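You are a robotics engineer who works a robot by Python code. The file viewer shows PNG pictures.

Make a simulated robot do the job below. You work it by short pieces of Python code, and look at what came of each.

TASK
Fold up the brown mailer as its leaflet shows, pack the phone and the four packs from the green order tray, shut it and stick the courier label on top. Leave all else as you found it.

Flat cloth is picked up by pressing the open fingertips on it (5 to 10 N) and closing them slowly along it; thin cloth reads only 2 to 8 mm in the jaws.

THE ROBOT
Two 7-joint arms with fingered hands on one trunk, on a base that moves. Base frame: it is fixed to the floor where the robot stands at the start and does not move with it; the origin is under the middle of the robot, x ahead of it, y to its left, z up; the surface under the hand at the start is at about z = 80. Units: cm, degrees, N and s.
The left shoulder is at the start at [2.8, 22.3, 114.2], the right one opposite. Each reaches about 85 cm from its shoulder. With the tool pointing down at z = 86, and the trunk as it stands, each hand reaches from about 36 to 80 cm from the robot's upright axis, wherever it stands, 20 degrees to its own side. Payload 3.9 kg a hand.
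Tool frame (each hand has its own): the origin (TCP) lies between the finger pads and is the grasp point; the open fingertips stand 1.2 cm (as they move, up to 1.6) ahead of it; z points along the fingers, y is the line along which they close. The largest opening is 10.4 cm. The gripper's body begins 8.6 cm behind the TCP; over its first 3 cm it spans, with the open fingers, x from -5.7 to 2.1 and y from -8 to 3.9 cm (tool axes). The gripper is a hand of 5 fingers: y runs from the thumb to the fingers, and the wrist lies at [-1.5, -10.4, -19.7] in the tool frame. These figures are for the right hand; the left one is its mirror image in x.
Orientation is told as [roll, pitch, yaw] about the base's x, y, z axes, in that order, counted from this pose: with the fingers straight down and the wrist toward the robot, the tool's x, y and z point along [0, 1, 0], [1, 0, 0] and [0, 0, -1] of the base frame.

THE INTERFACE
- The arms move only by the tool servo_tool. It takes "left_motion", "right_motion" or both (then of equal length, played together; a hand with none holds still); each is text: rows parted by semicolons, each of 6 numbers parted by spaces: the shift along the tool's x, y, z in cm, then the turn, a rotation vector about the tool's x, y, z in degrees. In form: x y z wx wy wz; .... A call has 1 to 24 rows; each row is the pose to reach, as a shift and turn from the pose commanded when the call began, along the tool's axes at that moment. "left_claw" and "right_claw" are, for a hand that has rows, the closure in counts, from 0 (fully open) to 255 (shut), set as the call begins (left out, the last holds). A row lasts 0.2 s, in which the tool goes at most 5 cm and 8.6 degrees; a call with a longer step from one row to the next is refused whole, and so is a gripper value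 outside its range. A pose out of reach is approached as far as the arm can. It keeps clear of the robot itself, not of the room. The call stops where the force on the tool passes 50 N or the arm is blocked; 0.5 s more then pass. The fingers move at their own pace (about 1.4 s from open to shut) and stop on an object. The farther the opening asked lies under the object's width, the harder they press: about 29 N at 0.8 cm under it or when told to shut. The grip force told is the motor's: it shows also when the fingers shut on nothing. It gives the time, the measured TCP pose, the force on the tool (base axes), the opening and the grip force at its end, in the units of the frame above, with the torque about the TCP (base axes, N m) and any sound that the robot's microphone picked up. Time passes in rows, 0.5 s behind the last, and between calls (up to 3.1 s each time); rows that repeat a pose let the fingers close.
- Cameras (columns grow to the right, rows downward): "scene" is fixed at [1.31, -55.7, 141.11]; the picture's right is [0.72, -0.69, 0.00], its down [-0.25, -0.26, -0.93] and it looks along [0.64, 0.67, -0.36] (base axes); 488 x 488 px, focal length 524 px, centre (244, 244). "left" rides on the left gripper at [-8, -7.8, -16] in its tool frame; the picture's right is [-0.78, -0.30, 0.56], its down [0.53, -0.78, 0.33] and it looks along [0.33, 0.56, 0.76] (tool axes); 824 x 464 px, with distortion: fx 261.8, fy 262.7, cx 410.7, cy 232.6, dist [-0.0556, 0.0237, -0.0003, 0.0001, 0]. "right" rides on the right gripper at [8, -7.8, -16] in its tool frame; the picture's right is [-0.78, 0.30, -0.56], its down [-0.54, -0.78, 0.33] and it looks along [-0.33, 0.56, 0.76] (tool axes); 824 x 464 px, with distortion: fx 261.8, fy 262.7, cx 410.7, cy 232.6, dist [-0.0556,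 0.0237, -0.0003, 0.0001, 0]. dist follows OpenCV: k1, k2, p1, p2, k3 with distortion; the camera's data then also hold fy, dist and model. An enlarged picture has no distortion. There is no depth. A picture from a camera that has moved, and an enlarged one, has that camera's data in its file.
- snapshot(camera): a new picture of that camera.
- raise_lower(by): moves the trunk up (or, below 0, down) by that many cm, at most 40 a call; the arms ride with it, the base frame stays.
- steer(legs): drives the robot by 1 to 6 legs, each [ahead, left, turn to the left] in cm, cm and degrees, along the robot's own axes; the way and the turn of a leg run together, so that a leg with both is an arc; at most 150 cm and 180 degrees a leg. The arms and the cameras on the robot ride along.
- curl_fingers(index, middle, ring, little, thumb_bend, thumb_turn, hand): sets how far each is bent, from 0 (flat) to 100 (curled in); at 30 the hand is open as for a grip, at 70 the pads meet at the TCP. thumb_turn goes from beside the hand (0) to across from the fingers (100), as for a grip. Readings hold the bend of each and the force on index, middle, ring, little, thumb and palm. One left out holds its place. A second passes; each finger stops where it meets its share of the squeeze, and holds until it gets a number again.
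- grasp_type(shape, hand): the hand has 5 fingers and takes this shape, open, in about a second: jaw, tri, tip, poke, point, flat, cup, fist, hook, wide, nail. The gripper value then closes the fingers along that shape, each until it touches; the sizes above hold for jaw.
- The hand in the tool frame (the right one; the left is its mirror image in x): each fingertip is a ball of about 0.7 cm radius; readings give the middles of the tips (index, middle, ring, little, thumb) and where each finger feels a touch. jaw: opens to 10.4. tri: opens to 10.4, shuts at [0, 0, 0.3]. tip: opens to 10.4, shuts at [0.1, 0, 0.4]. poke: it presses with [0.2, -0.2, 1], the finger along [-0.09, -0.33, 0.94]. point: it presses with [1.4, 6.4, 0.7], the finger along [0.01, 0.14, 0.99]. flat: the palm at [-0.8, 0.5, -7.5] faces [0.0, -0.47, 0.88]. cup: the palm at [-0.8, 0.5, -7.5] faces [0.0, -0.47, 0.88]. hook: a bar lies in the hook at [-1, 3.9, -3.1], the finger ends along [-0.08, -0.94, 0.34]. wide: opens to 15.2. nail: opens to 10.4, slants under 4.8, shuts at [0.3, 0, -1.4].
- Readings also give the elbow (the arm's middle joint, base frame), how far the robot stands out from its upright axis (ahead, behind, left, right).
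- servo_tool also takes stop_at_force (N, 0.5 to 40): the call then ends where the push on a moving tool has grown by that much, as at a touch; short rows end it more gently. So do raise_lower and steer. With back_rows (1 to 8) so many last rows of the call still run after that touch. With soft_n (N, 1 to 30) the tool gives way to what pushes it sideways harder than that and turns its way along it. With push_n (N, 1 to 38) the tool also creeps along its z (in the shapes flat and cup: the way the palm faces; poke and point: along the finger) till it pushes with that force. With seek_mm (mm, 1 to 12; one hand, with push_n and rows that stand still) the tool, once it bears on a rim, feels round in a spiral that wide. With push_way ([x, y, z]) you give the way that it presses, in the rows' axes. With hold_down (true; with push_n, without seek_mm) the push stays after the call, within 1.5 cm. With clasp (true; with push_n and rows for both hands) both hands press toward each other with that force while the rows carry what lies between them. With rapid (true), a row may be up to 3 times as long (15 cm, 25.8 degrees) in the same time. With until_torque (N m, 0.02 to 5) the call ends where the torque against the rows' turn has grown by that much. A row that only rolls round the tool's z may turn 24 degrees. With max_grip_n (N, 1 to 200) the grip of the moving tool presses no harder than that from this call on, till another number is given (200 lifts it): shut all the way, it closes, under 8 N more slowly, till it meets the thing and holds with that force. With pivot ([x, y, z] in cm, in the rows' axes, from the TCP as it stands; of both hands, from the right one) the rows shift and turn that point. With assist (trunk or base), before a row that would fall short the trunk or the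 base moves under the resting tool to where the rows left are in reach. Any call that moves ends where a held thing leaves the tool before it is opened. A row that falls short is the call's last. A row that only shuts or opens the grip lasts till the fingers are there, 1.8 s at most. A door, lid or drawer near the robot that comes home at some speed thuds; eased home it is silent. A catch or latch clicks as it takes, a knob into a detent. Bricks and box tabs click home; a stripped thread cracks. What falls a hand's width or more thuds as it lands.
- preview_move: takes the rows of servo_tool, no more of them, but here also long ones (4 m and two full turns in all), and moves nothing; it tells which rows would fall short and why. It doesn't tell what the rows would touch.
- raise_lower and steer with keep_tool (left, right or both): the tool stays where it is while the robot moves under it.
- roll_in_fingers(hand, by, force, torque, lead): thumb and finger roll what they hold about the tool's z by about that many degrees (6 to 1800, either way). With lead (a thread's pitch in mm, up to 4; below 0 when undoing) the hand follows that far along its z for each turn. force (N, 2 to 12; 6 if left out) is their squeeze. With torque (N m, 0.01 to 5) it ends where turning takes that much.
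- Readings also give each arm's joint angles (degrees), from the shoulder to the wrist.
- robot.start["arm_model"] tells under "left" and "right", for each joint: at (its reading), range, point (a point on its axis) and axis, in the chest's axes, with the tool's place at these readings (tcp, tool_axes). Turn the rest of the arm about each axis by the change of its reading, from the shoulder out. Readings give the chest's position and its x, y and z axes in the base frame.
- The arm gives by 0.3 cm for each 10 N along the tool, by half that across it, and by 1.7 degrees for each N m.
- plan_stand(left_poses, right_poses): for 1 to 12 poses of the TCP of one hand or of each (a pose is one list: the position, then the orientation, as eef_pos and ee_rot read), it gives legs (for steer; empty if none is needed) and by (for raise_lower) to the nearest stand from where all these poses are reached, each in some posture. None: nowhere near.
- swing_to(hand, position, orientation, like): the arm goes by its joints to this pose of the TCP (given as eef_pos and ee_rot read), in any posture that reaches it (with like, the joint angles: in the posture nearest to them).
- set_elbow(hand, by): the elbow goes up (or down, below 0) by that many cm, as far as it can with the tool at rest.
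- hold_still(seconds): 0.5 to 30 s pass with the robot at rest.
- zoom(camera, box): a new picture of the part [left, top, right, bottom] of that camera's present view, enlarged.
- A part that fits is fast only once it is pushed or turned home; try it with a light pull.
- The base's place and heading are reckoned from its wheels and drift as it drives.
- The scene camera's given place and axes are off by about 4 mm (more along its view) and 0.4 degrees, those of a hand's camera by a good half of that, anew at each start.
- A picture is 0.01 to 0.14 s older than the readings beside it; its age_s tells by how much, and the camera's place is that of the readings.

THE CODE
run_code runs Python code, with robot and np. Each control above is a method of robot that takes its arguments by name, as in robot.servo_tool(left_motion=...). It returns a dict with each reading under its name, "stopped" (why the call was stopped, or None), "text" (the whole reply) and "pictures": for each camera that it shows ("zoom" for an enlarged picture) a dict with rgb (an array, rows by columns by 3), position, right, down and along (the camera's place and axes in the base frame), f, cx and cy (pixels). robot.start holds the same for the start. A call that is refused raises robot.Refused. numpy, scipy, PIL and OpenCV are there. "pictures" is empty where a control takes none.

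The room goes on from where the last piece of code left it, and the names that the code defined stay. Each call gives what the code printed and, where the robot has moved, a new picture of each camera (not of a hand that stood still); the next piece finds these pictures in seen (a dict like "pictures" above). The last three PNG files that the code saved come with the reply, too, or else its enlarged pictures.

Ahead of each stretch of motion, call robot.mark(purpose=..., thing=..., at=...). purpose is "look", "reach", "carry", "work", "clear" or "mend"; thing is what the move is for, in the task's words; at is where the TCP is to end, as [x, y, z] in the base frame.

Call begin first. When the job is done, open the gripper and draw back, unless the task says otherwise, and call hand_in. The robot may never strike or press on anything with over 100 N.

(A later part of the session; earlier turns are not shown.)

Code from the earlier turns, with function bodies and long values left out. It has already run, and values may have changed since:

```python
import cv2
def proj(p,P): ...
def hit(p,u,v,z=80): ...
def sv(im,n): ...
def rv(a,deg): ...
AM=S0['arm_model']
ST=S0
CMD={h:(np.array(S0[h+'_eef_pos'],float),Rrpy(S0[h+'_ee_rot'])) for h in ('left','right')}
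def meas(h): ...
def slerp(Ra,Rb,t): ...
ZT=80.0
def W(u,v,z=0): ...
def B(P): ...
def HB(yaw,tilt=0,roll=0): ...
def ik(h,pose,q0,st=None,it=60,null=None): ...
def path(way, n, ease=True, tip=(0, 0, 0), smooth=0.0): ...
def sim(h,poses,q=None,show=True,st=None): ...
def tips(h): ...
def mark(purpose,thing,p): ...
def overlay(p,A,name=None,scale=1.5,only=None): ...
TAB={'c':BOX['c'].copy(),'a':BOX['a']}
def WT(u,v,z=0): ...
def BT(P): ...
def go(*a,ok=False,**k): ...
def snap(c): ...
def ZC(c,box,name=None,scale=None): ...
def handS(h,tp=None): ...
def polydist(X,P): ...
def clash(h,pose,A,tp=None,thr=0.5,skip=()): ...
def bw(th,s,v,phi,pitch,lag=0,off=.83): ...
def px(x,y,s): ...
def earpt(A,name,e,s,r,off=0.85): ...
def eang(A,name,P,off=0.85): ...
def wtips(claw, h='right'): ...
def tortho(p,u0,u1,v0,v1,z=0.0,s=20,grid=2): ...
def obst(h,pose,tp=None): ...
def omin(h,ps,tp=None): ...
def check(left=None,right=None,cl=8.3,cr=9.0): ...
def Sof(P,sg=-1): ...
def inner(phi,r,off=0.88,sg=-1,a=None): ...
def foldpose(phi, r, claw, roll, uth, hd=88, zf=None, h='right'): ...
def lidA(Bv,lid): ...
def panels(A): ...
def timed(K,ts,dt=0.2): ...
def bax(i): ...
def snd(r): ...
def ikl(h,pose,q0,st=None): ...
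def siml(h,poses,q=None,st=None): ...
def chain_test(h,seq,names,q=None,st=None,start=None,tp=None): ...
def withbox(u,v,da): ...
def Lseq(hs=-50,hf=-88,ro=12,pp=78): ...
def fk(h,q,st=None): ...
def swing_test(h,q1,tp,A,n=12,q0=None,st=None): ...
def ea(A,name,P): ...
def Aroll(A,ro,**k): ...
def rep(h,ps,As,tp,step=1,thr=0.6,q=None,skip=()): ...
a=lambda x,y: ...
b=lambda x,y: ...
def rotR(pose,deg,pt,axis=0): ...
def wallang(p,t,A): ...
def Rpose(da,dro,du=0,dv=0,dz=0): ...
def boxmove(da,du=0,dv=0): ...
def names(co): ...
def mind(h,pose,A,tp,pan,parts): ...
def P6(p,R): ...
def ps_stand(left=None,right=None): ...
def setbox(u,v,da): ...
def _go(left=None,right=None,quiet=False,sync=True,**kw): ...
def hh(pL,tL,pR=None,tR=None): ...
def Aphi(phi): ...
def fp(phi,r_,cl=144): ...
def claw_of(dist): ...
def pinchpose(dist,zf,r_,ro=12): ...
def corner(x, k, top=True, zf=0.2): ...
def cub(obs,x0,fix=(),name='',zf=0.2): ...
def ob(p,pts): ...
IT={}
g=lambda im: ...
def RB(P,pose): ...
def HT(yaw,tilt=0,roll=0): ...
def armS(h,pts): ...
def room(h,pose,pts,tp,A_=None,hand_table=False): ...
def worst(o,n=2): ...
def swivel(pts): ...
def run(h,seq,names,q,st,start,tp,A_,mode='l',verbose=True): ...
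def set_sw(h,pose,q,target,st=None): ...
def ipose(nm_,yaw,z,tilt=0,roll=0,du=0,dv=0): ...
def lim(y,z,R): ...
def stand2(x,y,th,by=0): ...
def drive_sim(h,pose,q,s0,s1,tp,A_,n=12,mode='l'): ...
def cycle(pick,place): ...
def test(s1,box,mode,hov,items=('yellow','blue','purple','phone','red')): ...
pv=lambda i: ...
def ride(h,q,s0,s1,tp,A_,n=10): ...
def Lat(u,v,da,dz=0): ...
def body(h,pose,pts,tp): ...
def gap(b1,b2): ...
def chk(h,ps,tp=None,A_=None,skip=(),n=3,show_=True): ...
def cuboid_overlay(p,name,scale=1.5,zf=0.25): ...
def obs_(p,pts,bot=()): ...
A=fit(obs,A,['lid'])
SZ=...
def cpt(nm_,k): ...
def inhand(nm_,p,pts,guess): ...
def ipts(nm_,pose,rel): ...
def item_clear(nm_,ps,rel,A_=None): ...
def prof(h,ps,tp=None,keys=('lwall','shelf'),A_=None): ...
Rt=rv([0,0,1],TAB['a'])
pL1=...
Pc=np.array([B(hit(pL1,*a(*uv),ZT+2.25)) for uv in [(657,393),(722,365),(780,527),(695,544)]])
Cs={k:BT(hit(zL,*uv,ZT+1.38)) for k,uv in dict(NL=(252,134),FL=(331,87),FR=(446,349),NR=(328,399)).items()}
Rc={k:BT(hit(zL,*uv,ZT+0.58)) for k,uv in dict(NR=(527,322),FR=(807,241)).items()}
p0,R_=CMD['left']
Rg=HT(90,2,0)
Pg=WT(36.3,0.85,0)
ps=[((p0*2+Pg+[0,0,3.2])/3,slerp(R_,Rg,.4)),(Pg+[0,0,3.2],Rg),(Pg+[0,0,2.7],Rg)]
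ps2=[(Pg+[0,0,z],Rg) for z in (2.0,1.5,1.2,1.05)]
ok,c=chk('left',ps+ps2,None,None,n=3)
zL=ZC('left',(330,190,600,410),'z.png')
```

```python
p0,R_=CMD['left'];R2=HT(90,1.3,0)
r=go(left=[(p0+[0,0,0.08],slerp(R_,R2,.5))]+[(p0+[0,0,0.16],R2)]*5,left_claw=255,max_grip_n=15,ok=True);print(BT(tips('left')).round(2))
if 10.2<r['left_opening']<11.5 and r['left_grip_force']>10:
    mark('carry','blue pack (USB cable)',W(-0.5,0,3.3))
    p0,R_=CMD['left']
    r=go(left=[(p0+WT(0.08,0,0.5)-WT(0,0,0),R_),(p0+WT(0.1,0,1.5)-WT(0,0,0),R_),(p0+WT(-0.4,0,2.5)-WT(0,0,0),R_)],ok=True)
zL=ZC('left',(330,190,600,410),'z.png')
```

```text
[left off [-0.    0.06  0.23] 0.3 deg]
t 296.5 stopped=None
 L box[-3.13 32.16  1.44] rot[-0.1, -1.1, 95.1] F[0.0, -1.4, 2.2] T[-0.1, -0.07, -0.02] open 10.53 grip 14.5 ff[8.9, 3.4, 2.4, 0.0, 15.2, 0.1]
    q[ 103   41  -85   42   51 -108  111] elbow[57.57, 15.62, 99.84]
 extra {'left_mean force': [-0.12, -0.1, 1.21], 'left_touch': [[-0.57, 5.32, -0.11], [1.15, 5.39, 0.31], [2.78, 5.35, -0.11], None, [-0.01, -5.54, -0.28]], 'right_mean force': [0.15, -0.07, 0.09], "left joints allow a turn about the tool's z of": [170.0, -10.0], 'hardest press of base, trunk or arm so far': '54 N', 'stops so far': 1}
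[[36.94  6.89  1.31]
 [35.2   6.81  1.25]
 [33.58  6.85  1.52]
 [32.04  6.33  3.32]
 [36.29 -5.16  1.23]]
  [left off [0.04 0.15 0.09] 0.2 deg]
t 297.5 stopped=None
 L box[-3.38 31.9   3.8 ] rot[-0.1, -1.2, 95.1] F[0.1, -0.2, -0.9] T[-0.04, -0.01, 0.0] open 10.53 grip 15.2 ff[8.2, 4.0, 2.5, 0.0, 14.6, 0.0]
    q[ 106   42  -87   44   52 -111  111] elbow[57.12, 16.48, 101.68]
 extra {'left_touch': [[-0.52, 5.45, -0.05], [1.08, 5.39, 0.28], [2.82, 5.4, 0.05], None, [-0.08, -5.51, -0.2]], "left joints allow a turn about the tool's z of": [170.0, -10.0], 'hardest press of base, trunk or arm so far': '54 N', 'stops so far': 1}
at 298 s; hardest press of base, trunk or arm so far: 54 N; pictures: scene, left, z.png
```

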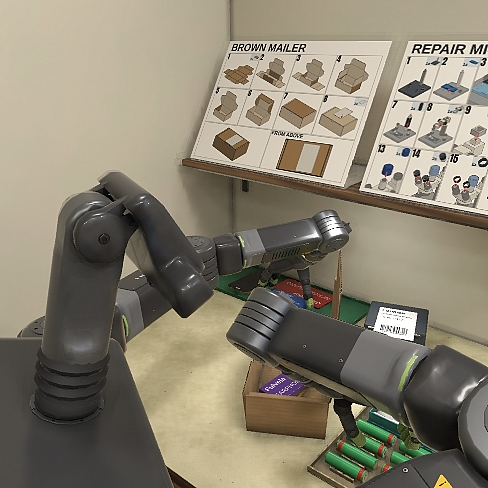

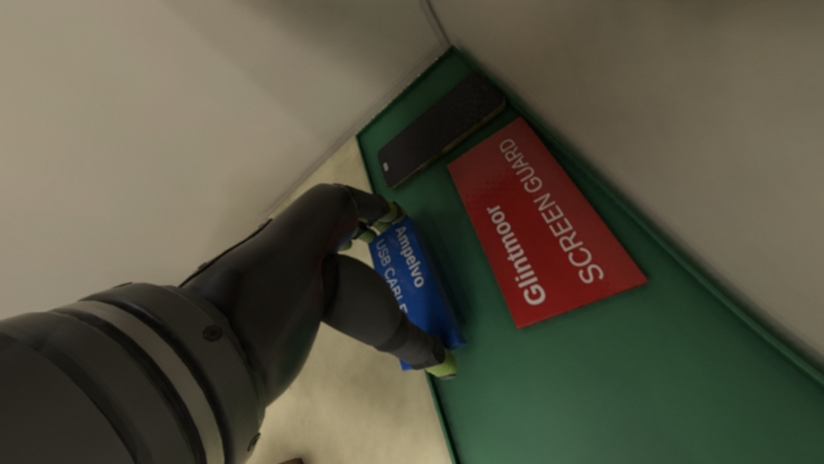

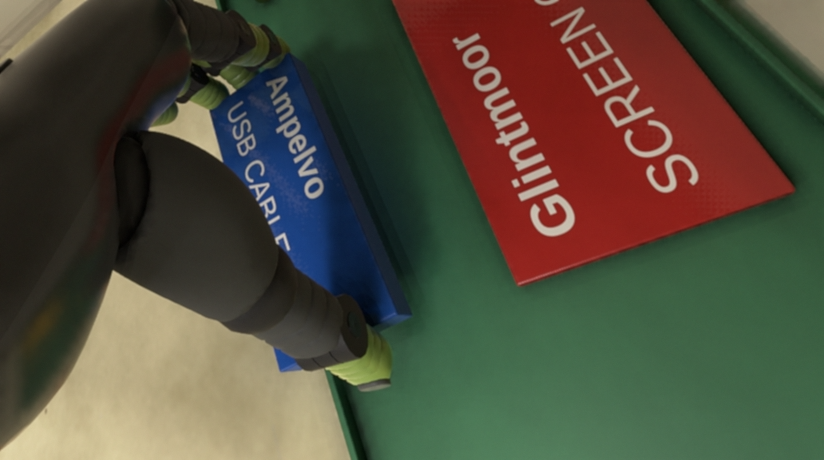

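```python
relB=inhand('blue',zL,[('NL',(209,111)),('FL',(290,53)),('FR',(398,315)),('fr',(413,316)),('NR',(281,372)),('fl',(303,62))],(WT(35.1,0.8,3.2),Rt))
print(relB[0].round(2),BT(ipts('blue',meas('left'),relB)).round(2))
c0=CMD['left']
for yw,ro in ((58,0),(58,3),(62,2)):
    Rp=HB(yw,0,ro);Pc_=W(-0.45,0,2.25+0.565);Pp=Pc_-Rp@relB[0];print(B(Pp))
    way=[c0,(WT(30,-0.5,6.2),HT(65)),(WT(21.0,-5.0,10.6),HT(28,0,0)),(W(-1.5,2.5,10.6),HB(yw+9,0,ro*.5)),(Pp+[0,0,5.0],Rp),(Pp+[0,0,1.2],Rp)]
    ps=path(way,22,smooth=0.5)
    print(yw,ro,chk('left',ps+[(Pp,Rp)],None,A,n=5));print(item_clear('blue',ps,relB))
    print(B(ipts('blue',(Pp,Rp),relB))[4:].round(1).tolist())
```

```text
blue centre [35.2   0.89  3.07] rot [0.5 1.4 1.1] res [0.03 0.04 0.01 0.03 0.02 0.04]
[ 0.75 -0.12  0.72] [[37.38  6.36  3.64]
 [37.59 -4.5   3.53]
 [33.05 -4.59  3.63]
 [32.84  6.27  3.75]
 [37.36  6.37  2.51]
 [37.56 -4.49  2.4 ]
 [33.02 -4.58  2.5 ]
 [32.82  6.28  2.62]]
[ 0.24741969 -0.29645407  3.53890377]
  chk left l [ 129   59 -111  134   63  -88  101] e0.0 sw 101 el [ 52  26 107] shelf/wrist 1.1 B/index 1.7 SL/thumb 1.8 lid/index 1.9 IL/thumb 2.0
  chk left m [105  60 -85 134  58 -99  95] e0.0 sw 87 el [ 53  26 101] shelf/wrist 1.1 B/index 1.7 SL/thumb 1.8 lid/index 1.9 IL/thumb 2.0
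58 0 (np.True_, np.float64(1.0712629087121623))
F 1.3 SL 1.7 IL 1.8 B 2.1
[[4.3, 3.5, 2.1], [-1.3, -5.8, 2.2], [-5.2, -3.5, 2.4], [0.4, 5.8, 2.3]]
[ 0.27867904 -0.31598707  3.49873602]
  chk left l [ 129   56 -112  133   64  -90  101] e0.0 sw 102 el [ 53  25 108] shelf/wrist 1.1 dR/cam 1.4 B/index 1.7 tuck/cam 1.8 lid/cam 1.8
  chk left m [ 106   58  -85  133   58 -102   94] e0.0 sw 88 el [ 54  25 101] shelf/wrist 1.1 dR/cam 1.4 B/index 1.7 tuck/cam 1.8 lid/cam 1.8
58 3 (np.True_, np.float64(1.07211449580476))
F 1.3 SL 1.7 IL 1.8 B 2.1
[[4.2, 3.5, 2.0], [-1.3, -5.8, 2.1], [-5.2, -3.5, 2.5], [0.3, 5.8, 2.4]]
[ 0.28830447 -0.25872898  3.51233904]
  chk left l [ 128   56 -111  132   64  -92  105] e0.0 sw 102 el [ 53  24 108] dR/cam 0.9 lid/cam 1.1 shelf/wrist 1.1 tuck/cam 1.2 SL/thumb 1.8
  chk left m [ 106   57  -85  132   59 -104   98] e0.0 sw 88 el [ 54  25 101] dR/cam 0.9 lid/cam 1.1 shelf/wrist 1.1 tuck/cam 1.2 SL/thumb 1.8
62 2 (np.True_, np.float64(0.9313053279038983))
F 1.5 SL 1.7 IL 1.8 B 2.3
[[4.0, 3.8, 2.1], [-0.9, -5.9, 2.2], [-4.9, -3.8, 2.4], [-0.1, 5.9, 2.3]]
at 298 s; hardest press of base, trunk or arm so far: 54 N; pictures: scene
```

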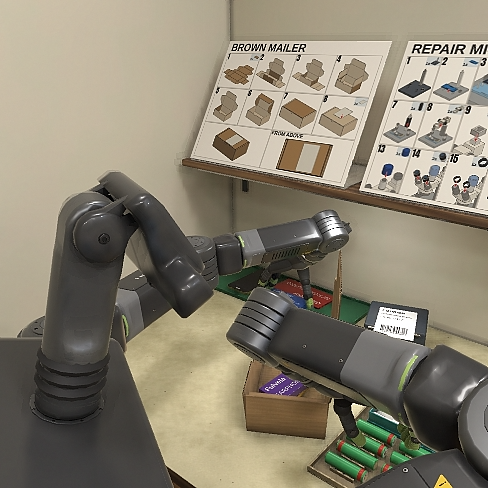

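```python
yw,ro=60,-2.5
Rp=HB(yw,-0.5,ro);Pp=Pc_-Rp@relB[0]
way=[c0,(WT(30,-0.5,5.8),HT(66)),(WT(21.0,-5.0,10.7),HT(28,0,0)),(W(-1.2,2.5,10.7),HB(yw+9,0,ro*.5)),(Pp+[0,0,5.0],Rp),(Pp+[0,0,1.1],Rp)]
ps=path(way,22,smooth=0.5)
ok,c=chk('left',ps+[(Pp,Rp)],None,A,n=5);print(item_clear('blue',ps,relB));print(B(ipts('blue',(Pp,Rp),relB))[4:].round(1).tolist())
if ok and c>1.0:
    r=go(left=ps)
    p0,R_=CMD['left']
    r=go(left=[(p0+[0,0,-d],R_) for d in (0.5,0.8,1.0,1.2,1.35,1.5)],stop_at_force=2.5)
    pL=snap('left');im=overlay(pL,A,None,1.5)
    P=ipts('blue',meas('left'),relB);print(B(P).round(2));uv=proj(pL,P[:4]);cv2.polylines(im,[np.round((uv+.5)*1.5-.5).astype(np.int32)],True,(255,0,255),1,cv2.LINE_AA);sv(im,'l.png')
```

```text
chk left l [ 128   60 -111  134   63  -87  103] e0.0 sw 100 el [ 52  26 107] shelf/wrist 1.3 SL/thumb 1.9 B/index 1.9 IL/thumb 2.0 lid/index 2.1
  chk left m [105  62 -84 134  58 -98  97] e0.0 sw 87 el [ 52  27 101] shelf/wrist 1.3 SL/thumb 1.9 B/index 1.9 IL/thumb 2.0 lid/index 2.1
F 1.4 SL 1.7 IL 1.9 B 2.2
[[4.2, 3.6, 2.2], [-1.1, -5.9, 2.4], [-5.1, -3.7, 2.3], [0.2, 5.8, 2.1]]
  [left off [-0.07  0.24  0.11] 0.2 deg]
t 302.3 stopped=None
 L box[-0.   -0.17  4.78] rot[-2.6, 0.4, 6.3] F[-0.3, -0.9, -0.9] T[0.0, 0.01, -0.02] open 10.05 grip 15.3 ff[8.1, 3.7, 3.1, 0.0, 14.5, 0.0]
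    q[104  62 -81 134  60 -99  96] elbow[51.89, 26.74, 100.83]
 extra {'left_touch': [[-0.7, 5.45, -0.24], [1.07, 5.38, 0.29], [2.8, 5.43, 0.03], None, [0.06, -5.47, -0.22]], "left joints allow a turn about the tool's z of": [250.0, -80.0], 'hardest press of base, trunk or arm so far': '54 N', 'stops so far': 1}
  [left resynced; off by [-0.2   0.18  0.49]]
t 304.0 stopped=stopped in row 6 (left hand): the force on the tool changed by as much as was asked; the commanded pose now lies on the row's line, as far along as the tool got
 L box[-0.03 -0.31  3.66] rot[-2.6, 0.3, 6.3] F[-0.1, -1.3, 1.2] T[0.06, -0.08, -0.01] open 10.02 grip 15.5 ff[7.9, 3.8, 2.9, 0.0, 14.4, 0.0]
    q[105  62 -84 134  58 -98  97] elbow[51.85, 26.64, 100.89]
 extra {'left_touch': [[-0.72, 5.37, -0.19], [1.1, 5.4, 0.26], [2.72, 5.37, -0.01], None, [0.0, -5.49, -0.27]], "left joints allow a turn about the tool's z of": [250.0, -80.0], 'hardest press of base, trunk or arm so far': '54 N', 'stops so far': 1, 'stopped in row 6 (left hand)': "the force on the tool changed by as much as was asked; the commanded pose now lies on the row's line, as far along as the tool got"}
[[ 3.88  3.63  3.43]
 [-1.34 -5.89  3.6 ]
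 [-5.32 -3.71  3.51]
 [-0.1   5.81  3.33]
 [ 3.89  3.6   2.3 ]
 [-1.33 -5.92  2.47]
 [-5.31 -3.74  2.38]
 [-0.09  5.78  2.2 ]]
at 304 s; hardest press of base, trunk or arm so far: 54 N; pictures: scene, left, l.png
```

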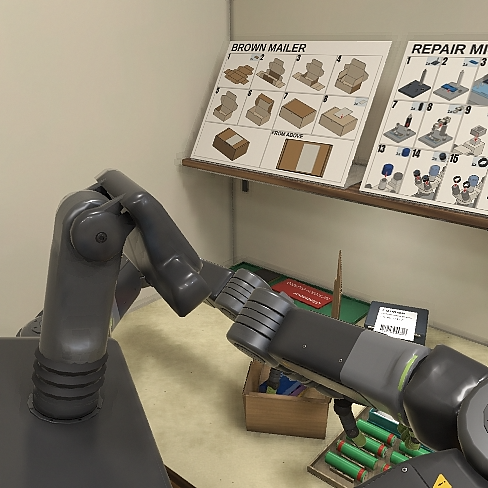

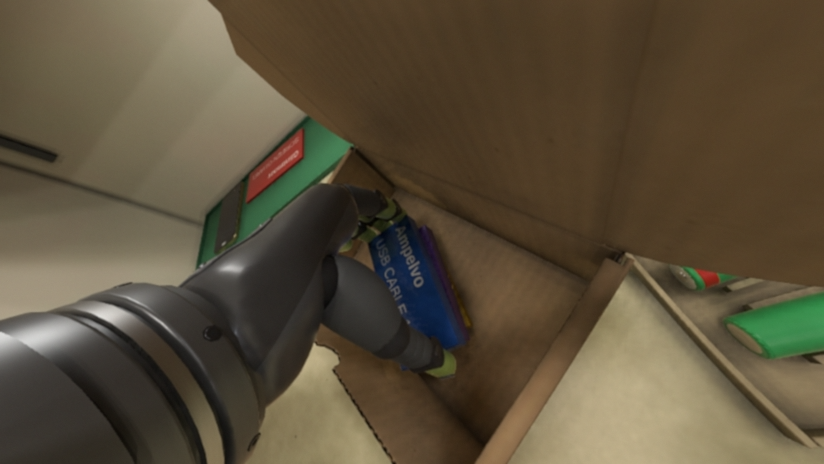

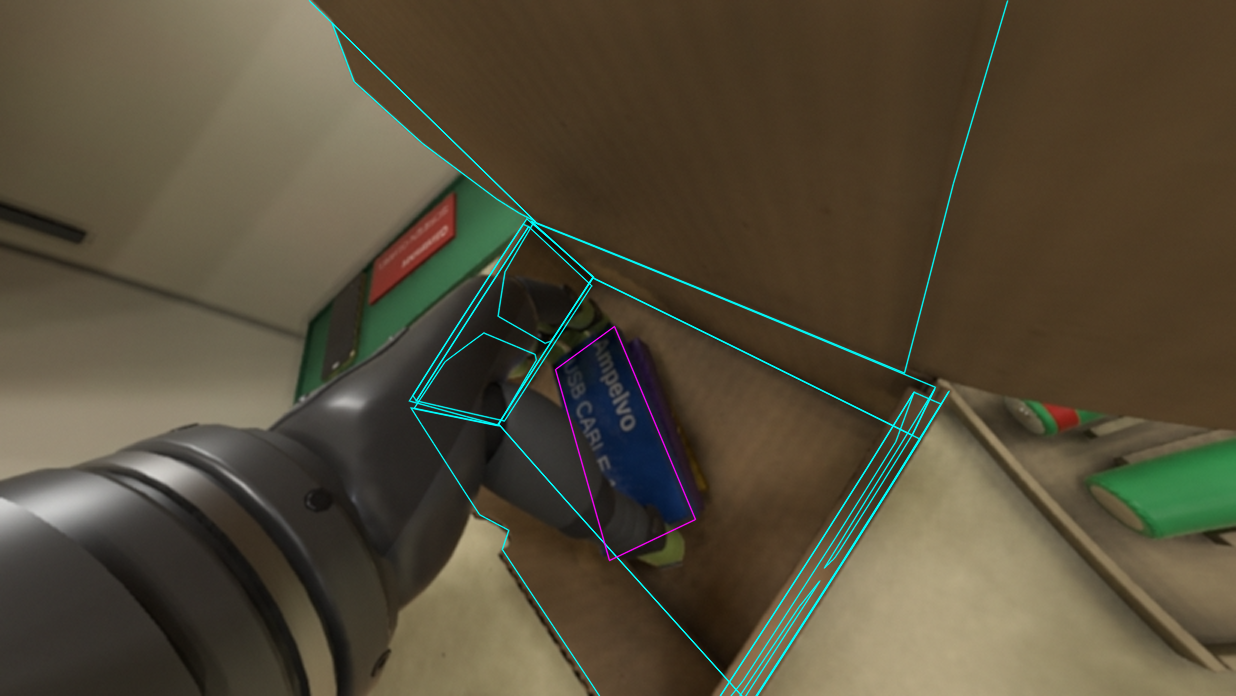

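```python
c0=CMD['left'];q0=np.array(ST['left_joint angles'])
tp110=wtips(110,'left');print(tp110.round(2))
qb=np.array([103,44,-85,42,51,-108,111.])
res=[]
for yw in (70,76,82,88):
  for ro in (-4,-8,-12):
    for ti in (2,6,10):
      for uu in (42.2,41.2):
        Rg=HT(yw,ti,ro);Pg=WT(uu,16.3,1.4)
        q,e,pts=ik('left',(Pg,Rg),qb);o=room('left',(Pg,Rg),pts,tp110)
        d=np.linalg.norm(pts[5]-pts[1])
        res.append((yw,ro,ti,uu,round(e,2),q.round().astype(int).tolist(),round(d,1),worst(o,2)))
for x in res:
    if x[4]<0.1: print(x)
print(AM['left']['range'])
```

```text
[[-0.62  5.13  0.37]
 [ 1.1   5.06  0.41]
 [ 2.79  5.16 -0.02]
 [ 4.28  5.04 -1.58]
 [ 0.04 -5.18  0.23]]
(70, -4, 2, 42.2, np.float64(0.01), [103, 50, -86, 30, 49, -79, 80], np.float64(61.9), 'bwall/cam 2.6 shelf/wrist 5.2')
(70, -4, 2, 41.2, np.float64(0.0), [102, 54, -86, 37, 49, -81, 83], np.float64(61.0), 'bwall/cam 3.6 shelf/wrist 5.2')
(70, -4, 6, 42.2, np.float64(0.0), [102, 52, -88, 35, 46, -80, 85], np.float64(61.4), 'bwall/cam 2.9 shelf/wrist 6.0')
(70, -4, 6, 41.2, np.float64(0.0), [102, 55, -88, 41, 46, -82, 87], np.float64(60.4), 'bwall/cam 3.9 shelf/wrist 6.0')
(70, -4, 10, 42.2, np.float64(0.0), [102, 52, -90, 38, 43, -81, 89], np.float64(60.8), 'bwall/cam 3.2 shelf/wrist 7.0')
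(70, -4, 10, 41.2, np.float64(0.01), [102, 56, -90, 45, 43, -83, 91], np.float64(59.8), 'bwall/cam 4.2 shelf/wrist 7.0')
(70, -8, 2, 42.2, np.float64(0.0), [102, 55, -85, 39, 49, -78, 86], np.float64(60.8), 'bwall/cam 3.7 shelf/wrist 5.5')
(70, -8, 2, 41.2, np.float64(0.0), [101, 58, -85, 45, 49, -80, 88], np.float64(59.8), 'bwall/cam 4.7 shelf/wrist 5.5')
(70, -8, 6, 42.2, np.float64(0.0), [101, 56, -87, 42, 46, -79, 90], np.float64(60.2), 'bwall/cam 4.0 shelf/wrist 6.3')
(70, -8, 6, 41.2, np.float64(0.0), [101, 59, -87, 48, 46, -81, 92], np.float64(59.3), 'bwall/cam 5.0 shelf/wrist 6.3')
(70, -8, 10, 42.2, np.float64(0.0), [101, 56, -89, 45, 43, -80, 94], np.float64(59.8), 'bwall/cam 4.3 shelf/wrist 7.2')
(70, -8, 10, 41.2, np.float64(0.02), [101, 59, -89, 50, 42, -82, 96], np.float64(58.8), 'bwall/cam 5.3 shelf/wrist 7.2')
(70, -12, 2, 42.2, np.float64(0.0), [101, 59, -85, 45, 49, -77, 91], np.float64(59.7), 'bwall/cam 4.9 shelf/wrist 5.8')
(70, -12, 2, 41.2, np.float64(0.0), [100, 62, -85, 51, 49, -78, 93], np.float64(58.7), 'shelf/wrist 5.8 bwall/cam 5.9')
(70, -12, 6, 42.2, np.float64(0.0), [101, 59, -87, 48, 45, -78, 95], np.float64(59.2), 'bwall/cam 5.1 shelf/wrist 6.6')
(70, -12, 6, 41.2, np.float64(0.0), [100, 62, -87, 53, 45, -79, 97], np.float64(58.2), 'bwall/cam 6.1 shelf/wrist 6.6')
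(70, -12, 10, 42.2, np.float64(0.0), [100, 59, -89, 50, 42, -79, 99], np.float64(58.7), 'bwall/cam 5.4 shelf/wrist 7.5')
(70, -12, 10, 41.2, np.float64(0.0), [100, 62, -89, 55, 42, -80, 100], np.float64(57.7), 'bwall/cam 6.4 shelf/wrist 7.5')
(76, -4, 2, 42.2, np.float64(0.0), [103, 44, -86, 18, 49, -79, 81], np.float64(62.9), 'bwall/cam 1.4 shelf/wrist 5.2')
(76, -4, 2, 41.2, np.float64(0.0), [103, 50, -86, 30, 49, -83, 86], np.float64(61.9), 'bwall/cam 2.4 shelf/wrist 5.2')
(76, -4, 6, 42.2, np.float64(0.0), [102, 46, -88, 25, 46, -81, 86], np.float64(62.4), 'bwall/cam 1.7 shelf/wrist 6.0')
(76, -4, 6, 41.2, np.float64(0.01), [102, 51, -88, 34, 46, -84, 90], np.float64(61.4), 'bwall/cam 2.7 shelf/wrist 6.0')
(76, -4, 10, 42.2, np.float64(0.0), [102, 47, -90, 29, 43, -82, 90], np.float64(62.0), 'bwall/cam 1.9 shelf/wrist 7.0')
(76, -4, 10, 41.2, np.float64(0.01), [102, 51, -90, 37, 43, -85, 93], np.float64(61.0), 'bwall/cam 2.9 shelf/wrist 7.0')
(76, -8, 2, 42.2, np.float64(0.0), [102, 51, -86, 32, 48, -80, 89], np.float64(61.6), 'bwall/cam 2.6 shelf/wrist 5.5')
(76, -8, 2, 41.2, np.float64(0.02), [102, 55, -86, 40, 48, -83, 92], np.float64(60.6), 'bwall/cam 3.6 shelf/wrist 5.5')
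(76, -8, 6, 42.2, np.float64(0.0), [102, 52, -88, 36, 45, -81, 93], np.float64(61.2), 'bwall/cam 2.8 shelf/wrist 6.3')
(76, -8, 6, 41.2, np.float64(0.01), [102, 55, -88, 42, 45, -84, 95], np.float64(60.2), 'bwall/cam 3.8 shelf/wrist 6.3')
(76, -8, 10, 42.2, np.float64(0.01), [101, 52, -89, 38, 43, -82, 96], np.float64(60.9), 'bwall/cam 3.0 shelf/wrist 7.2')
(76, -8, 10, 41.2, np.float64(0.0), [101, 55, -89, 44, 42, -85, 98], np.float64(59.9), 'bwall/cam 4.0 shelf/wrist 7.2')
(76, -12, 2, 42.2, np.float64(0.0), [101, 56, -85, 41, 48, -80, 95], np.float64(60.4), 'bwall/cam 3.8 shelf/wrist 5.8')
(76, -12, 2, 41.2, np.float64(0.0), [101, 59, -85, 47, 48, -81, 97], np.float64(59.5), 'bwall/cam 4.8 shelf/wrist 5.8')
(76, -12, 6, 42.2, np.float64(0.0), [101, 56, -87, 43, 45, -81, 98], np.float64(60.1), 'bwall/cam 4.0 shelf/wrist 6.6')
(76, -12, 6, 41.2, np.float64(0.01), [101, 59, -87, 49, 45, -82, 100], np.float64(59.1), 'bwall/cam 5.0 shelf/wrist 6.6')
(76, -12, 10, 42.2, np.float64(0.02), [101, 56, -89, 45, 42, -82, 101], np.float64(59.8), 'bwall/cam 4.1 shelf/wrist 7.5')
(76, -12, 10, 41.2, np.float64(0.01), [101, 58, -89, 50, 42, -84, 103], np.float64(58.8), 'bwall/cam 5.1 shelf/wrist 7.5')
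(82, -4, 2, 41.2, np.float64(0.01), [103, 44, -86, 18, 48, -83, 86], np.float64(62.9), 'bwall/cam 1.4 shelf/wrist 5.2')
(82, -4, 6, 41.2, np.float64(0.0), [102, 45, -88, 23, 46, -84, 90], np.float64(62.6), 'bwall/cam 1.5 shelf/wrist 6.0')
(82, -4, 10, 41.2, np.float64(0.02), [102, 45, -90, 26, 43, -86, 94], np.float64(62.3), 'bwall/cam 1.6 shelf/wrist 7.0')
(82, -8, 2, 42.2, np.float64(0.01), [103, 46, -86, 23, 48, -81, 91], np.float64(62.6), 'bwall/cam 1.6 shelf/wrist 5.5')
(82, -8, 2, 41.2, np.float64(0.02), [102, 51, -86, 33, 48, -85, 95], np.float64(61.6), 'bwall/cam 2.6 shelf/wrist 5.5')
(82, -8, 6, 42.2, np.float64(0.0), [102, 46, -88, 26, 45, -82, 94], np.float64(62.3), 'bwall/cam 1.7 shelf/wrist 6.3')
(82, -8, 6, 41.2, np.float64(0.01), [102, 51, -88, 35, 45, -86, 97], np.float64(61.3), 'bwall/cam 2.7 shelf/wrist 6.3')
(82, -8, 10, 42.2, np.float64(0.0), [101, 46, -90, 28, 43, -83, 97], np.float64(62.1), 'bwall/cam 1.7 shelf/wrist 7.2')
(82, -8, 10, 41.2, np.float64(0.0), [101, 50, -90, 36, 43, -87, 100], np.float64(61.1), 'bwall/cam 2.7 shelf/wrist 7.2')
(82, -12, 2, 42.2, np.float64(0.0), [101, 52, -85, 35, 47, -82, 98], np.float64(61.3), 'bwall/cam 2.8 shelf/wrist 5.8')
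(82, -12, 2, 41.2, np.float64(0.01), [101, 56, -85, 42, 47, -84, 100], np.float64(60.3), 'bwall/cam 3.8 shelf/wrist 5.8')
(82, -12, 6, 42.2, np.float64(0.01), [101, 52, -87, 36, 44, -83, 101], np.float64(61.1), 'bwall/cam 2.9 shelf/wrist 6.6')
(82, -12, 6, 41.2, np.float64(0.01), [101, 55, -87, 43, 44, -85, 103], np.float64(60.1), 'bwall/cam 3.9 shelf/wrist 6.6')
(82, -12, 10, 42.2, np.float64(0.01), [101, 51, -89, 37, 42, -84, 103], np.float64(61.0), 'bwall/cam 2.9 shelf/wrist 7.5')
(82, -12, 10, 41.2, np.float64(0.0), [101, 54, -89, 44, 42, -86, 106], np.float64(60.0), 'bwall/cam 3.9 shelf/wrist 7.5')
(88, -8, 2, 41.2, np.float64(0.0), [103, 45, -86, 22, 47, -85, 95], np.float64(62.6), 'bwall/cam 1.6 shelf/wrist 5.5')
(88, -8, 6, 41.2, np.float64(0.0), [102, 45, -88, 23, 45, -86, 98], np.float64(62.5), 'bwall/cam 1.6 shelf/wrist 6.3')
(88, -8, 10, 41.2, np.float64(0.0), [102, 44, -90, 24, 43, -87, 100], np.float64(62.5), 'bwall/cam 1.5 shelf/wrist 7.2')
(88, -12, 2, 42.2, np.float64(0.0), [102, 47, -86, 26, 47, -83, 100], np.float64(62.3), 'bwall/cam 1.9 shelf/wrist 5.8')
(88, -12, 2, 41.2, np.float64(0.01), [102, 52, -86, 35, 47, -86, 103], np.float64(61.3), 'bwall/cam 2.9 shelf/wrist 5.8')
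(88, -12, 6, 42.2, np.float64(0.0), [102, 46, -87, 26, 44, -84, 102], np.float64(62.3), 'bwall/cam 1.8 shelf/wrist 6.6')
(88, -12, 6, 41.2, np.float64(0.01), [101, 51, -87, 35, 44, -87, 105], np.float64(61.3), 'bwall/cam 2.8 shelf/wrist 6.6')
(88, -12, 10, 42.2, np.float64(0.0), [101, 45, -89, 26, 42, -85, 104], np.float64(62.3), 'bwall/cam 1.7 shelf/wrist 7.5')
(88, -12, 10, 41.2, np.float64(0.0), [101, 49, -89, 35, 42, -88, 107], np.float64(61.3), 'bwall/cam 2.7 shelf/wrist 7.5')
[[-66.0, 170.0], [-23.0, 147.0], [-147.0, 147.0], [2.0, 144.0], [-164.0, 164.0], [-115.0, 115.0], [-172.0, 172.0]]
at 304 s; hardest press of base, trunk or arm so far: 54 N; pictures: none, as the robot has not moved
```

```python
tp58=wtips(58,'left')
Rg=HT(82,2.5,-8);Pg=WT(42.0,16.3,3.0)
way=[c0,(W(-0.1,-0.1,8.6),HB(60)),(W(-1.3,3.0,10.0),HB(71)),(WT(20,-5.0,9.6),HT(30)),(WT(31,6.0,6.0),HT(60,2,-6)),(WT(39,14,4.2),HT(77,2.5,-8)),(Pg,Rg)]
ps=path(way,25,smooth=0.5);k=5
print(chk('left',ps[:k],tp58,A,n=5))
print(chk('left',ps[:23]+[(WT(42.0,16.3,1.5),Rg)],tp110,A,n=5,skip=('SL','IL','F','B','lid')))
print(BT(WT(42.0,16.3,1.5)+tp110@Rg.T).round(2).tolist())
print(BT(WT(42.0,16.3,1.5)+wtips(138,'left')@Rg.T).round(2).tolist())
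# place simulation
Pgr=(WT(42.0,16.3,1.5),Rg);Rph=rv([0,0,1],TAB['a']-8)
relF=(Rg.T@(WT(41.8,16.3,0.68)-Pgr[0]),Rg.T@Rph)
qg=sim('left',ps+[Pgr],show=False)[-1][0];print(qg.round())
for yw,ti,ro,u_ in ((0,2.5,-8,-0.6),(0,6,-8,-0.6),(10,6,-8,-0.6),(20,6,-8,-0.6),(20,2.5,-8,-0.6)):
    Rp=HB(yw,ti,ro);Pp=W(u_,0,3.45+0.4)-Rp@relF[0]
    way=[(Pgr[0]+[0,0,2.5],Rg),(WT(31,6,6.2),HT(50,2.5,-8)),(WT(19,-5,10.4),HT(10,2.5,-8)),(W(-3,3,10.4),HB(yw+25,ti,ro)),(Pp+W(-0.5,0,5.0)-W(0,0,0),Rp),(Pp,Rp)]
    pp=path(way,28,smooth=.5)
    oo=sim('left',pp,q=qg,show=False);o={}
    for p,x in zip(pp,oo):
        for kk,v in room('left',p,x[2],wtips(138,'left'),A).items(): o[kk]=min(o.get(kk,99),v)
    print(yw,ti,ro,u_,B(Pp).round(1),oo[-1][0].round(),'e%.1f'%max(x[1] for x in oo),swivel(oo[-1][2]),worst(o,5),'|',item_clear('phone',pp,relF))
    print('   open:',worst(room('left',pp[-1],oo[-1][2],wtips(120,'left'),A),4))
```

```text
chk left l [ 118   61  -87  130   68 -104   97] e0.0 sw 89 el [ 52  26 105] tuck/cam 1.5 B/index 1.9 IL/little 1.9 lid/indexM 2.0 lid/index 2.0
  chk left m [ 112   60  -80  130   67 -107   96] e0.0 sw 85 el [ 52  26 103] tuck/cam 1.5 B/index 1.9 IL/little 1.9 lid/indexM 2.0 lid/index 2.0
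(np.True_, np.float64(1.5480365067012314))
  chk left l [ 108   47 -106   25   63  -79   94] e0.0 sw 103 el [ 56  19 102] tuck/cam 1.3 bwall/cam 1.8 shelf/wrist 2.0 dR/cam 3.4 IR/thumbM 4.5
  chk left m [103  47 -87  26  48 -82  92] e0.0 sw 87 el [ 56  19 100] tuck/cam 1.3 bwall/cam 1.8 shelf/wrist 2.0 dR/cam 3.4 IR/thumbM 4.5
(np.True_, np.float64(1.3071610593197702))
[[43.35, 21.3, 1.45], [41.66, 21.47, 1.16], [39.95, 21.8, 1.35], [38.25, 21.85, 2.69], [41.31, 11.18, 1.04]]
[[43.27, 20.51, 1.35], [41.55, 20.61, 1.12], [39.84, 20.94, 1.33], [38.23, 21.18, 2.33], [41.39, 12.04, 1.04]]
[103.  47. -87.  25.  48. -82.  92.]
0 2.5 -8 -0.6 [-0.6 -0.2  4.7] [104.  80. -84. 124.  92. -55.  15.] e0.0 87 F/thumbM 0.4 lwall/elbow 0.6 F/thumb 0.6 lid/middleP 0.8 B/middleM 0.9 | IL 1.4 SL 1.4 F 1.5 IR 2.8
   open: F/thumbM 0.1 lid/middleM 0.6 B/middleM 0.6 lwall/elbow 2.6
0 6 -8 -0.6 [-0.6 -0.2  4.7] [103.  83. -85. 126.  91. -51.  14.] e0.0 87 F/thumbM 0.2 lwall/elbow 0.3 F/thumb 0.5 lid/middleM 1.1 B/middleM 1.1 | F 1.3 IL 1.4 SL 1.4 IR 2.8
   open: F/thumbM -0.1 B/middleM 0.7 lid/middleM 0.8 lwall/elbow 1.7
10 6 -8 -0.6 [-0.6 -0.2  4.7] [104.  83. -85. 130.  79. -53.  32.] e0.0 87 F/thumbM 0.3 lwall/elbow 0.8 F/thumb 0.8 B/middleM 1.4 lid/middleM 1.4 | F 0.9 SL 1.5 IL 1.5 B 2.2
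   open: F/thumbM 0.0 B/middleM 1.0 lid/middleM 1.1 lwall/elbow 1.6
20 6 -8 -0.6 [-0.6 -0.2  4.7] [104.  82. -85. 134.  69. -57.  49.] e0.0 87 F/thumbM 0.4 F/thumb 0.9 lwall/elbow 1.1 B/middleM 1.8 lid/middleM 1.9 | F -0.1 B 1.1 lid 1.5 SL 1.5
   open: F/thumbM 0.2 B/index 1.4 lid/middleM 1.6 lwall/elbow 1.9
20 2.5 -8 -0.6 [-0.5 -0.2  4.7] [104.  80. -84. 132.  73. -61.  47.] e0.0 87 F/thumbM 0.6 F/thumb 1.0 lwall/elbow 1.1 lid/middleP 1.6 B/middleM 1.6 | F -0.1 B 1.2 IL 1.5 SL 1.5
   open: F/thumbM 0.4 B/middleM 1.3 lid/middleM 1.3 lwall/elbow 2.7
at 304 s; hardest press of base, trunk or arm so far: 54 N; pictures: scene
```

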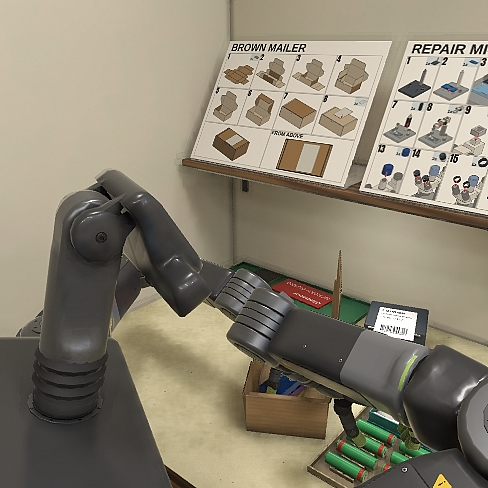

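```python
mark('clear','blue pack (USB cable)',W(-0.1,-0.1,8.6))
r=go(left=[c0,c0]+ps[:k],left_claw=58)
pL1=snap('left');overlay(pL1,A,'l1.png',1.5)
mark('reach','phone',Pg)
ok,c=chk('left',ps[k:],tp110,A,n=4)
if ok and c>1:
    r=go(left=ps[k:],left_claw=112)
    IT.pop('blue',None)
    pL=snap('left');cuboid_overlay(pL,'l.png');print(BT(tips('left')).round(2))
    zL=ZC('left',(330,150,630,410),'z.png')
```

```text
[left off [ 0.25  0.   -0.07] 0.5 deg]
t 306.8 stopped=None
 L box[-0.68  1.96  9.37] rot[-0.1, 0.1, 12.4] F[0.5, 0.4, -0.1] T[0.01, 0.02, -0.02] open 11.74 grip 0.1 ff[0.0, 0.1, 0.0, 0.1, 0.0, 0.0]
    q[ 111   60  -79  129   66 -107   95] elbow[52.36, 25.88, 103.24]
 extra {"left joints allow a turn about the tool's z of": [250.0, -100.0], 'hardest press of base, trunk or arm so far': '54 N', 'stops so far': 1}
  chk left l [ 109   47 -104   25   61  -81   93] e0.0 sw 100 el [ 56  19 102] IL/thumb 1.1 SL/thumb 1.2 F/thumb 1.2 tuck/cam 1.3
  chk left m [104  47 -86  26  46 -84  91] e0.0 sw 85 el [ 56  19 101] IL/thumb 1.1 SL/thumb 1.2 F/thumb 1.2 tuck/cam 1.3
  [left off [ 0.45 -0.27  0.  ] 0.4 deg]
t 312.2 stopped=None
 L box[-12.91  45.18   3.  ] rot[-7.9, -2.4, 87.2] F[1.0, 0.3, -0.5] T[0.02, 0.02, -0.02] open 8.53 grip 0.0 ff[0.1, 0.0, 0.0, 0.0, 0.1, 0.0]
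    q[104  46 -84  23  45 -83  89] elbow[56.51, 18.75, 101.27]
 extra {"left joints allow a turn about the tool's z of": [110.0, 0.0], 'hardest press of base, trunk or arm so far': '54 N', 'stops so far': 1}
[[43.78 20.76  2.98]
 [42.14 21.09  2.68]
 [40.4  21.38  2.85]
 [38.63 21.4   4.11]
 [41.82 10.96  2.49]]
at 312 s; hardest press of base, trunk or arm so far: 54 N; pictures: scene, left, l1.png, l.png, z.png
```

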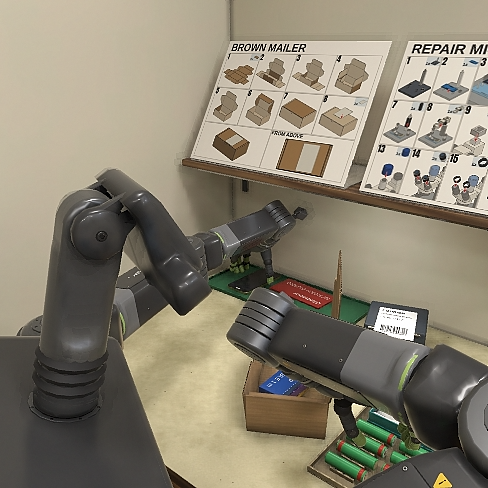

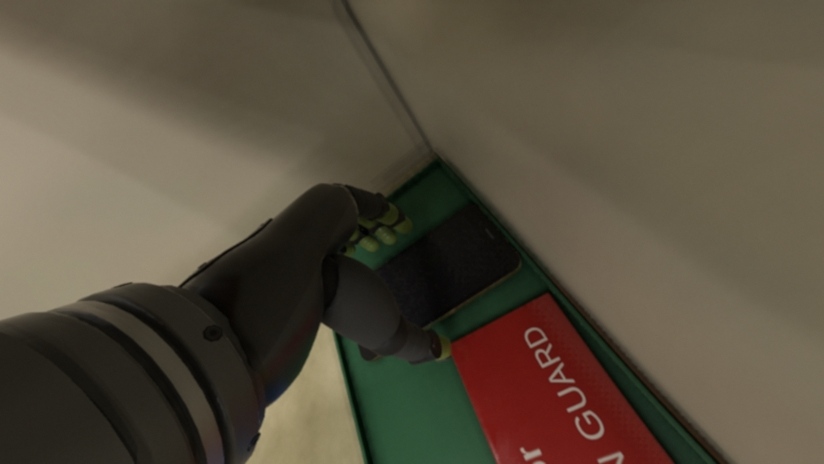

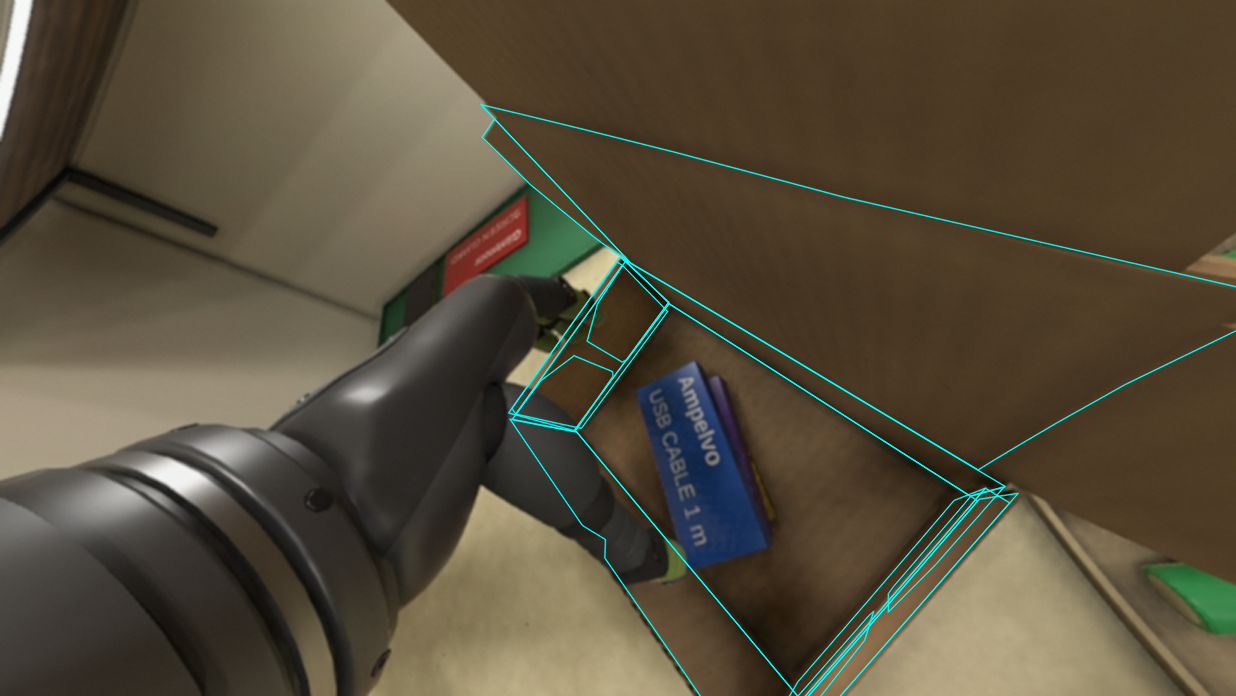

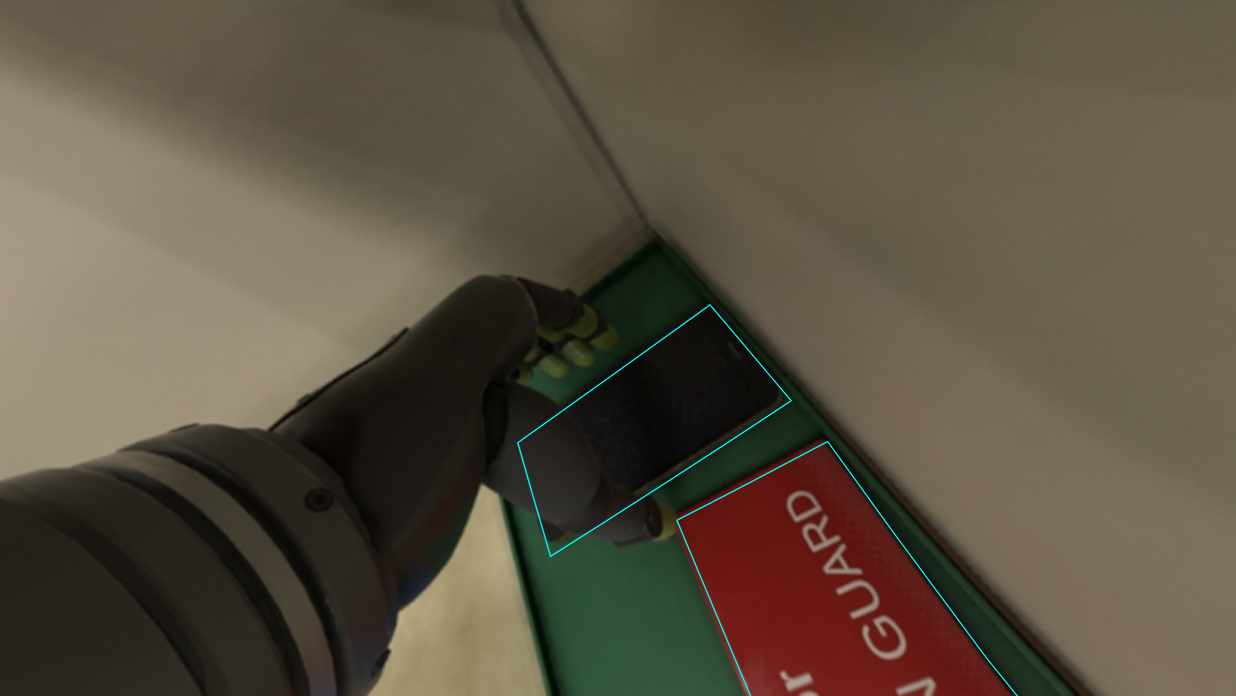

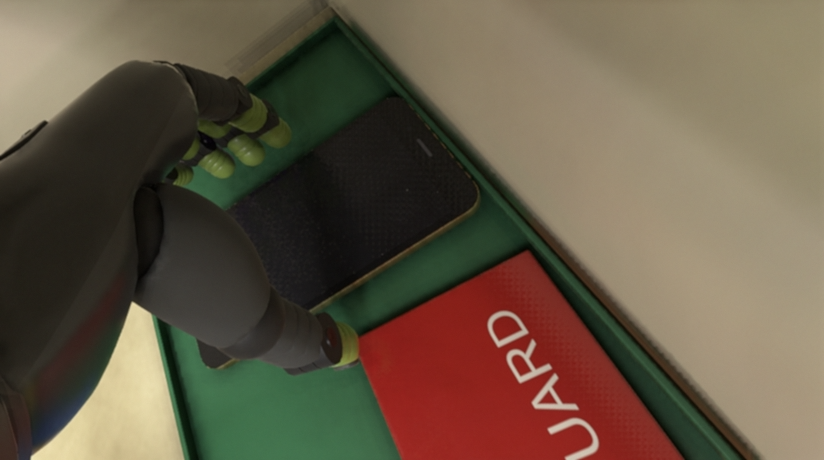

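```python
im=tortho(zL,33,52,6,24,z=1.0,s=40,grid=1);im=np.clip(im.astype(float)*1.7,0,255).astype(np.uint8);sv(im,'o.png')
zS=ZC('scene',(215,235,305,325),'zs.png')
Bc=np.array([B(hit(pL1,*a(*uv),ZT+3.4)) for uv in [(638,392),(694,361),(768,547),(692,568)]]);print(Bc.round(2),Bc.mean(0))
```

```text
[[ 0.01  5.84  3.4 ]
 [ 3.89  3.85  3.4 ]
 [-1.35 -5.83  3.4 ]
 [-5.09 -3.71  3.4 ]] [-0.63514388  0.03800061  3.4       ]
at 312 s; hardest press of base, trunk or arm so far: 54 N; pictures: o.png, zs.png
```

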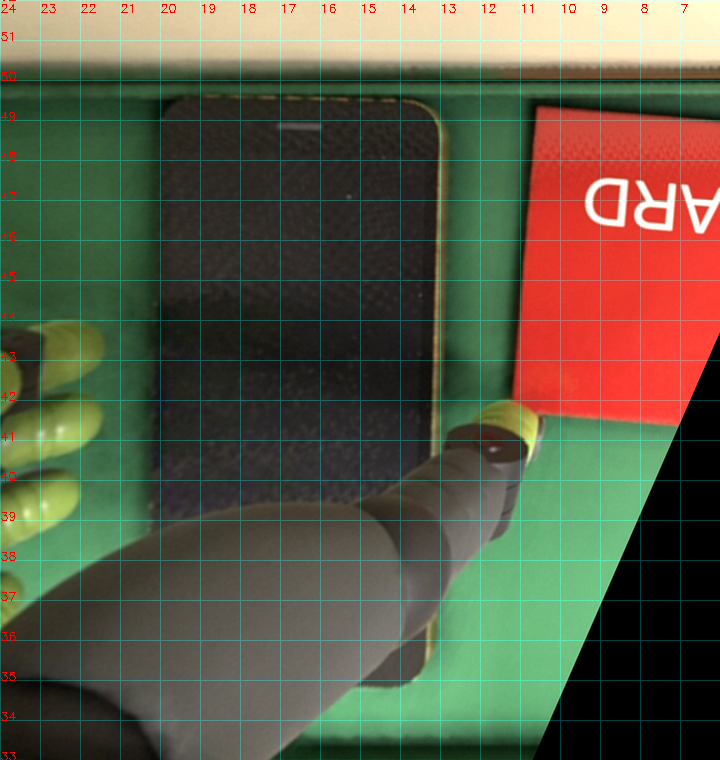

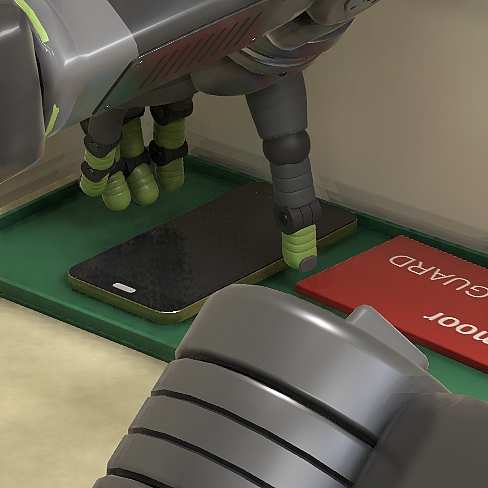

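```python
IT['phone']=np.array([42.2,16.62,-0.8,14.6,7.15,1.08]);SZ['phone']=(14.6,7.15,0.8)
p0,R_=CMD['left'];off=(meas('left')[0]-p0)*[1,1,0];Rg=HT(83,1.8,-7);Pg=WT(42.05,16.8,0)-off*0.6
ps=[((p0+Pg+[0,0,2.8])/2,slerp(R_,Rg,.5)),(Pg+[0,0,2.7],Rg),(Pg+[0,0,2.4],Rg)]
ps2=[(Pg+[0,0,z],Rg) for z in (2.0,1.7,1.5,1.35,1.25)]
ok,c=chk('left',ps+ps2,None,None,n=3)
if ok:
    r=go(left=ps,left_claw=122);t=BT(tips('left'));print(t.round(2))
    if t[0,1]-0.7>20.25 and t[4,1]+0.77<13.05 and t[4,1]>11.75:
        r=go(left=ps2,stop_at_force=3);print(BT(tips('left')).round(2))
zS=ZC('scene',(215,235,305,325),'zs.png')
```

```text
chk left l [102  45 -84  20  46 -82  89] e0.0 sw 84 el [ 57  18 100] bwall/cam 1.5 shelf/wrist 4.0 lwall/ringM 7.5
  chk left m [102  45 -84  20  46 -82  89] e0.0 sw 84 el [ 57  18 100] bwall/cam 1.5 shelf/wrist 4.0 lwall/ringM 7.5
  [left off [ 0.45 -0.11  0.  ] 0.5 deg]
t 313.4 stopped=None
 L box[-13.73  45.45   2.4 ] rot[-6.7, -1.7, 88.1] F[-0.7, 0.5, -0.5] T[0.02, 0.01, 0.01] open 7.70 grip 0.0 ff[0.0, 0.0, 0.0, 0.1, 0.0, 0.0]
    q[104  41 -83  12  46 -80  85] elbow[57.25, 16.08, 100.89]
 extra {"left joints allow a turn about the tool's z of": [110.0, 0.0], 'hardest press of base, trunk or arm so far': '54 N', 'stops so far': 1}
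[[43.44 21.38  2.2 ]
 [41.8  21.66  1.98]
 [40.1  21.95  2.24]
 [38.52 21.79  3.32]
 [41.76 12.12  1.9 ]]
  [left resynced; off by [ 0.27 -0.19  0.37]]
t 315.0 stopped=stopped in row 5 (left hand): the force on the tool changed by as much as was asked; the commanded pose now lies on the row's line, as far along as the tool got
 L box[-13.77  45.25   1.62] rot[-6.7, -1.9, 88.2] F[0.5, 0.3, 1.2] T[-0.04, 0.03, 0.01] open 7.71 grip 0.0 ff[0.1, 0.2, 0.0, 0.0, 0.2, 0.1]
    q[103  43 -83  15  46 -80  87] elbow[57.02, 16.96, 100.39]
 extra {"left joints allow a turn about the tool's z of": [110.0, 0.0], 'hardest press of base, trunk or arm so far': '54 N', 'stops so far': 1, 'stopped in row 5 (left hand)': "the force on the tool changed by as much as was asked; the commanded pose now lies on the row's line, as far along as the tool got"}
[[43.24 21.33  1.44]
 [41.6  21.6   1.21]
 [39.9  21.88  1.48]
 [38.32 21.72  2.55]
 [41.5  12.03  1.09]]
at 315 s; hardest press of base, trunk or arm so far: 54 N; pictures: scene, left, zs.png
```

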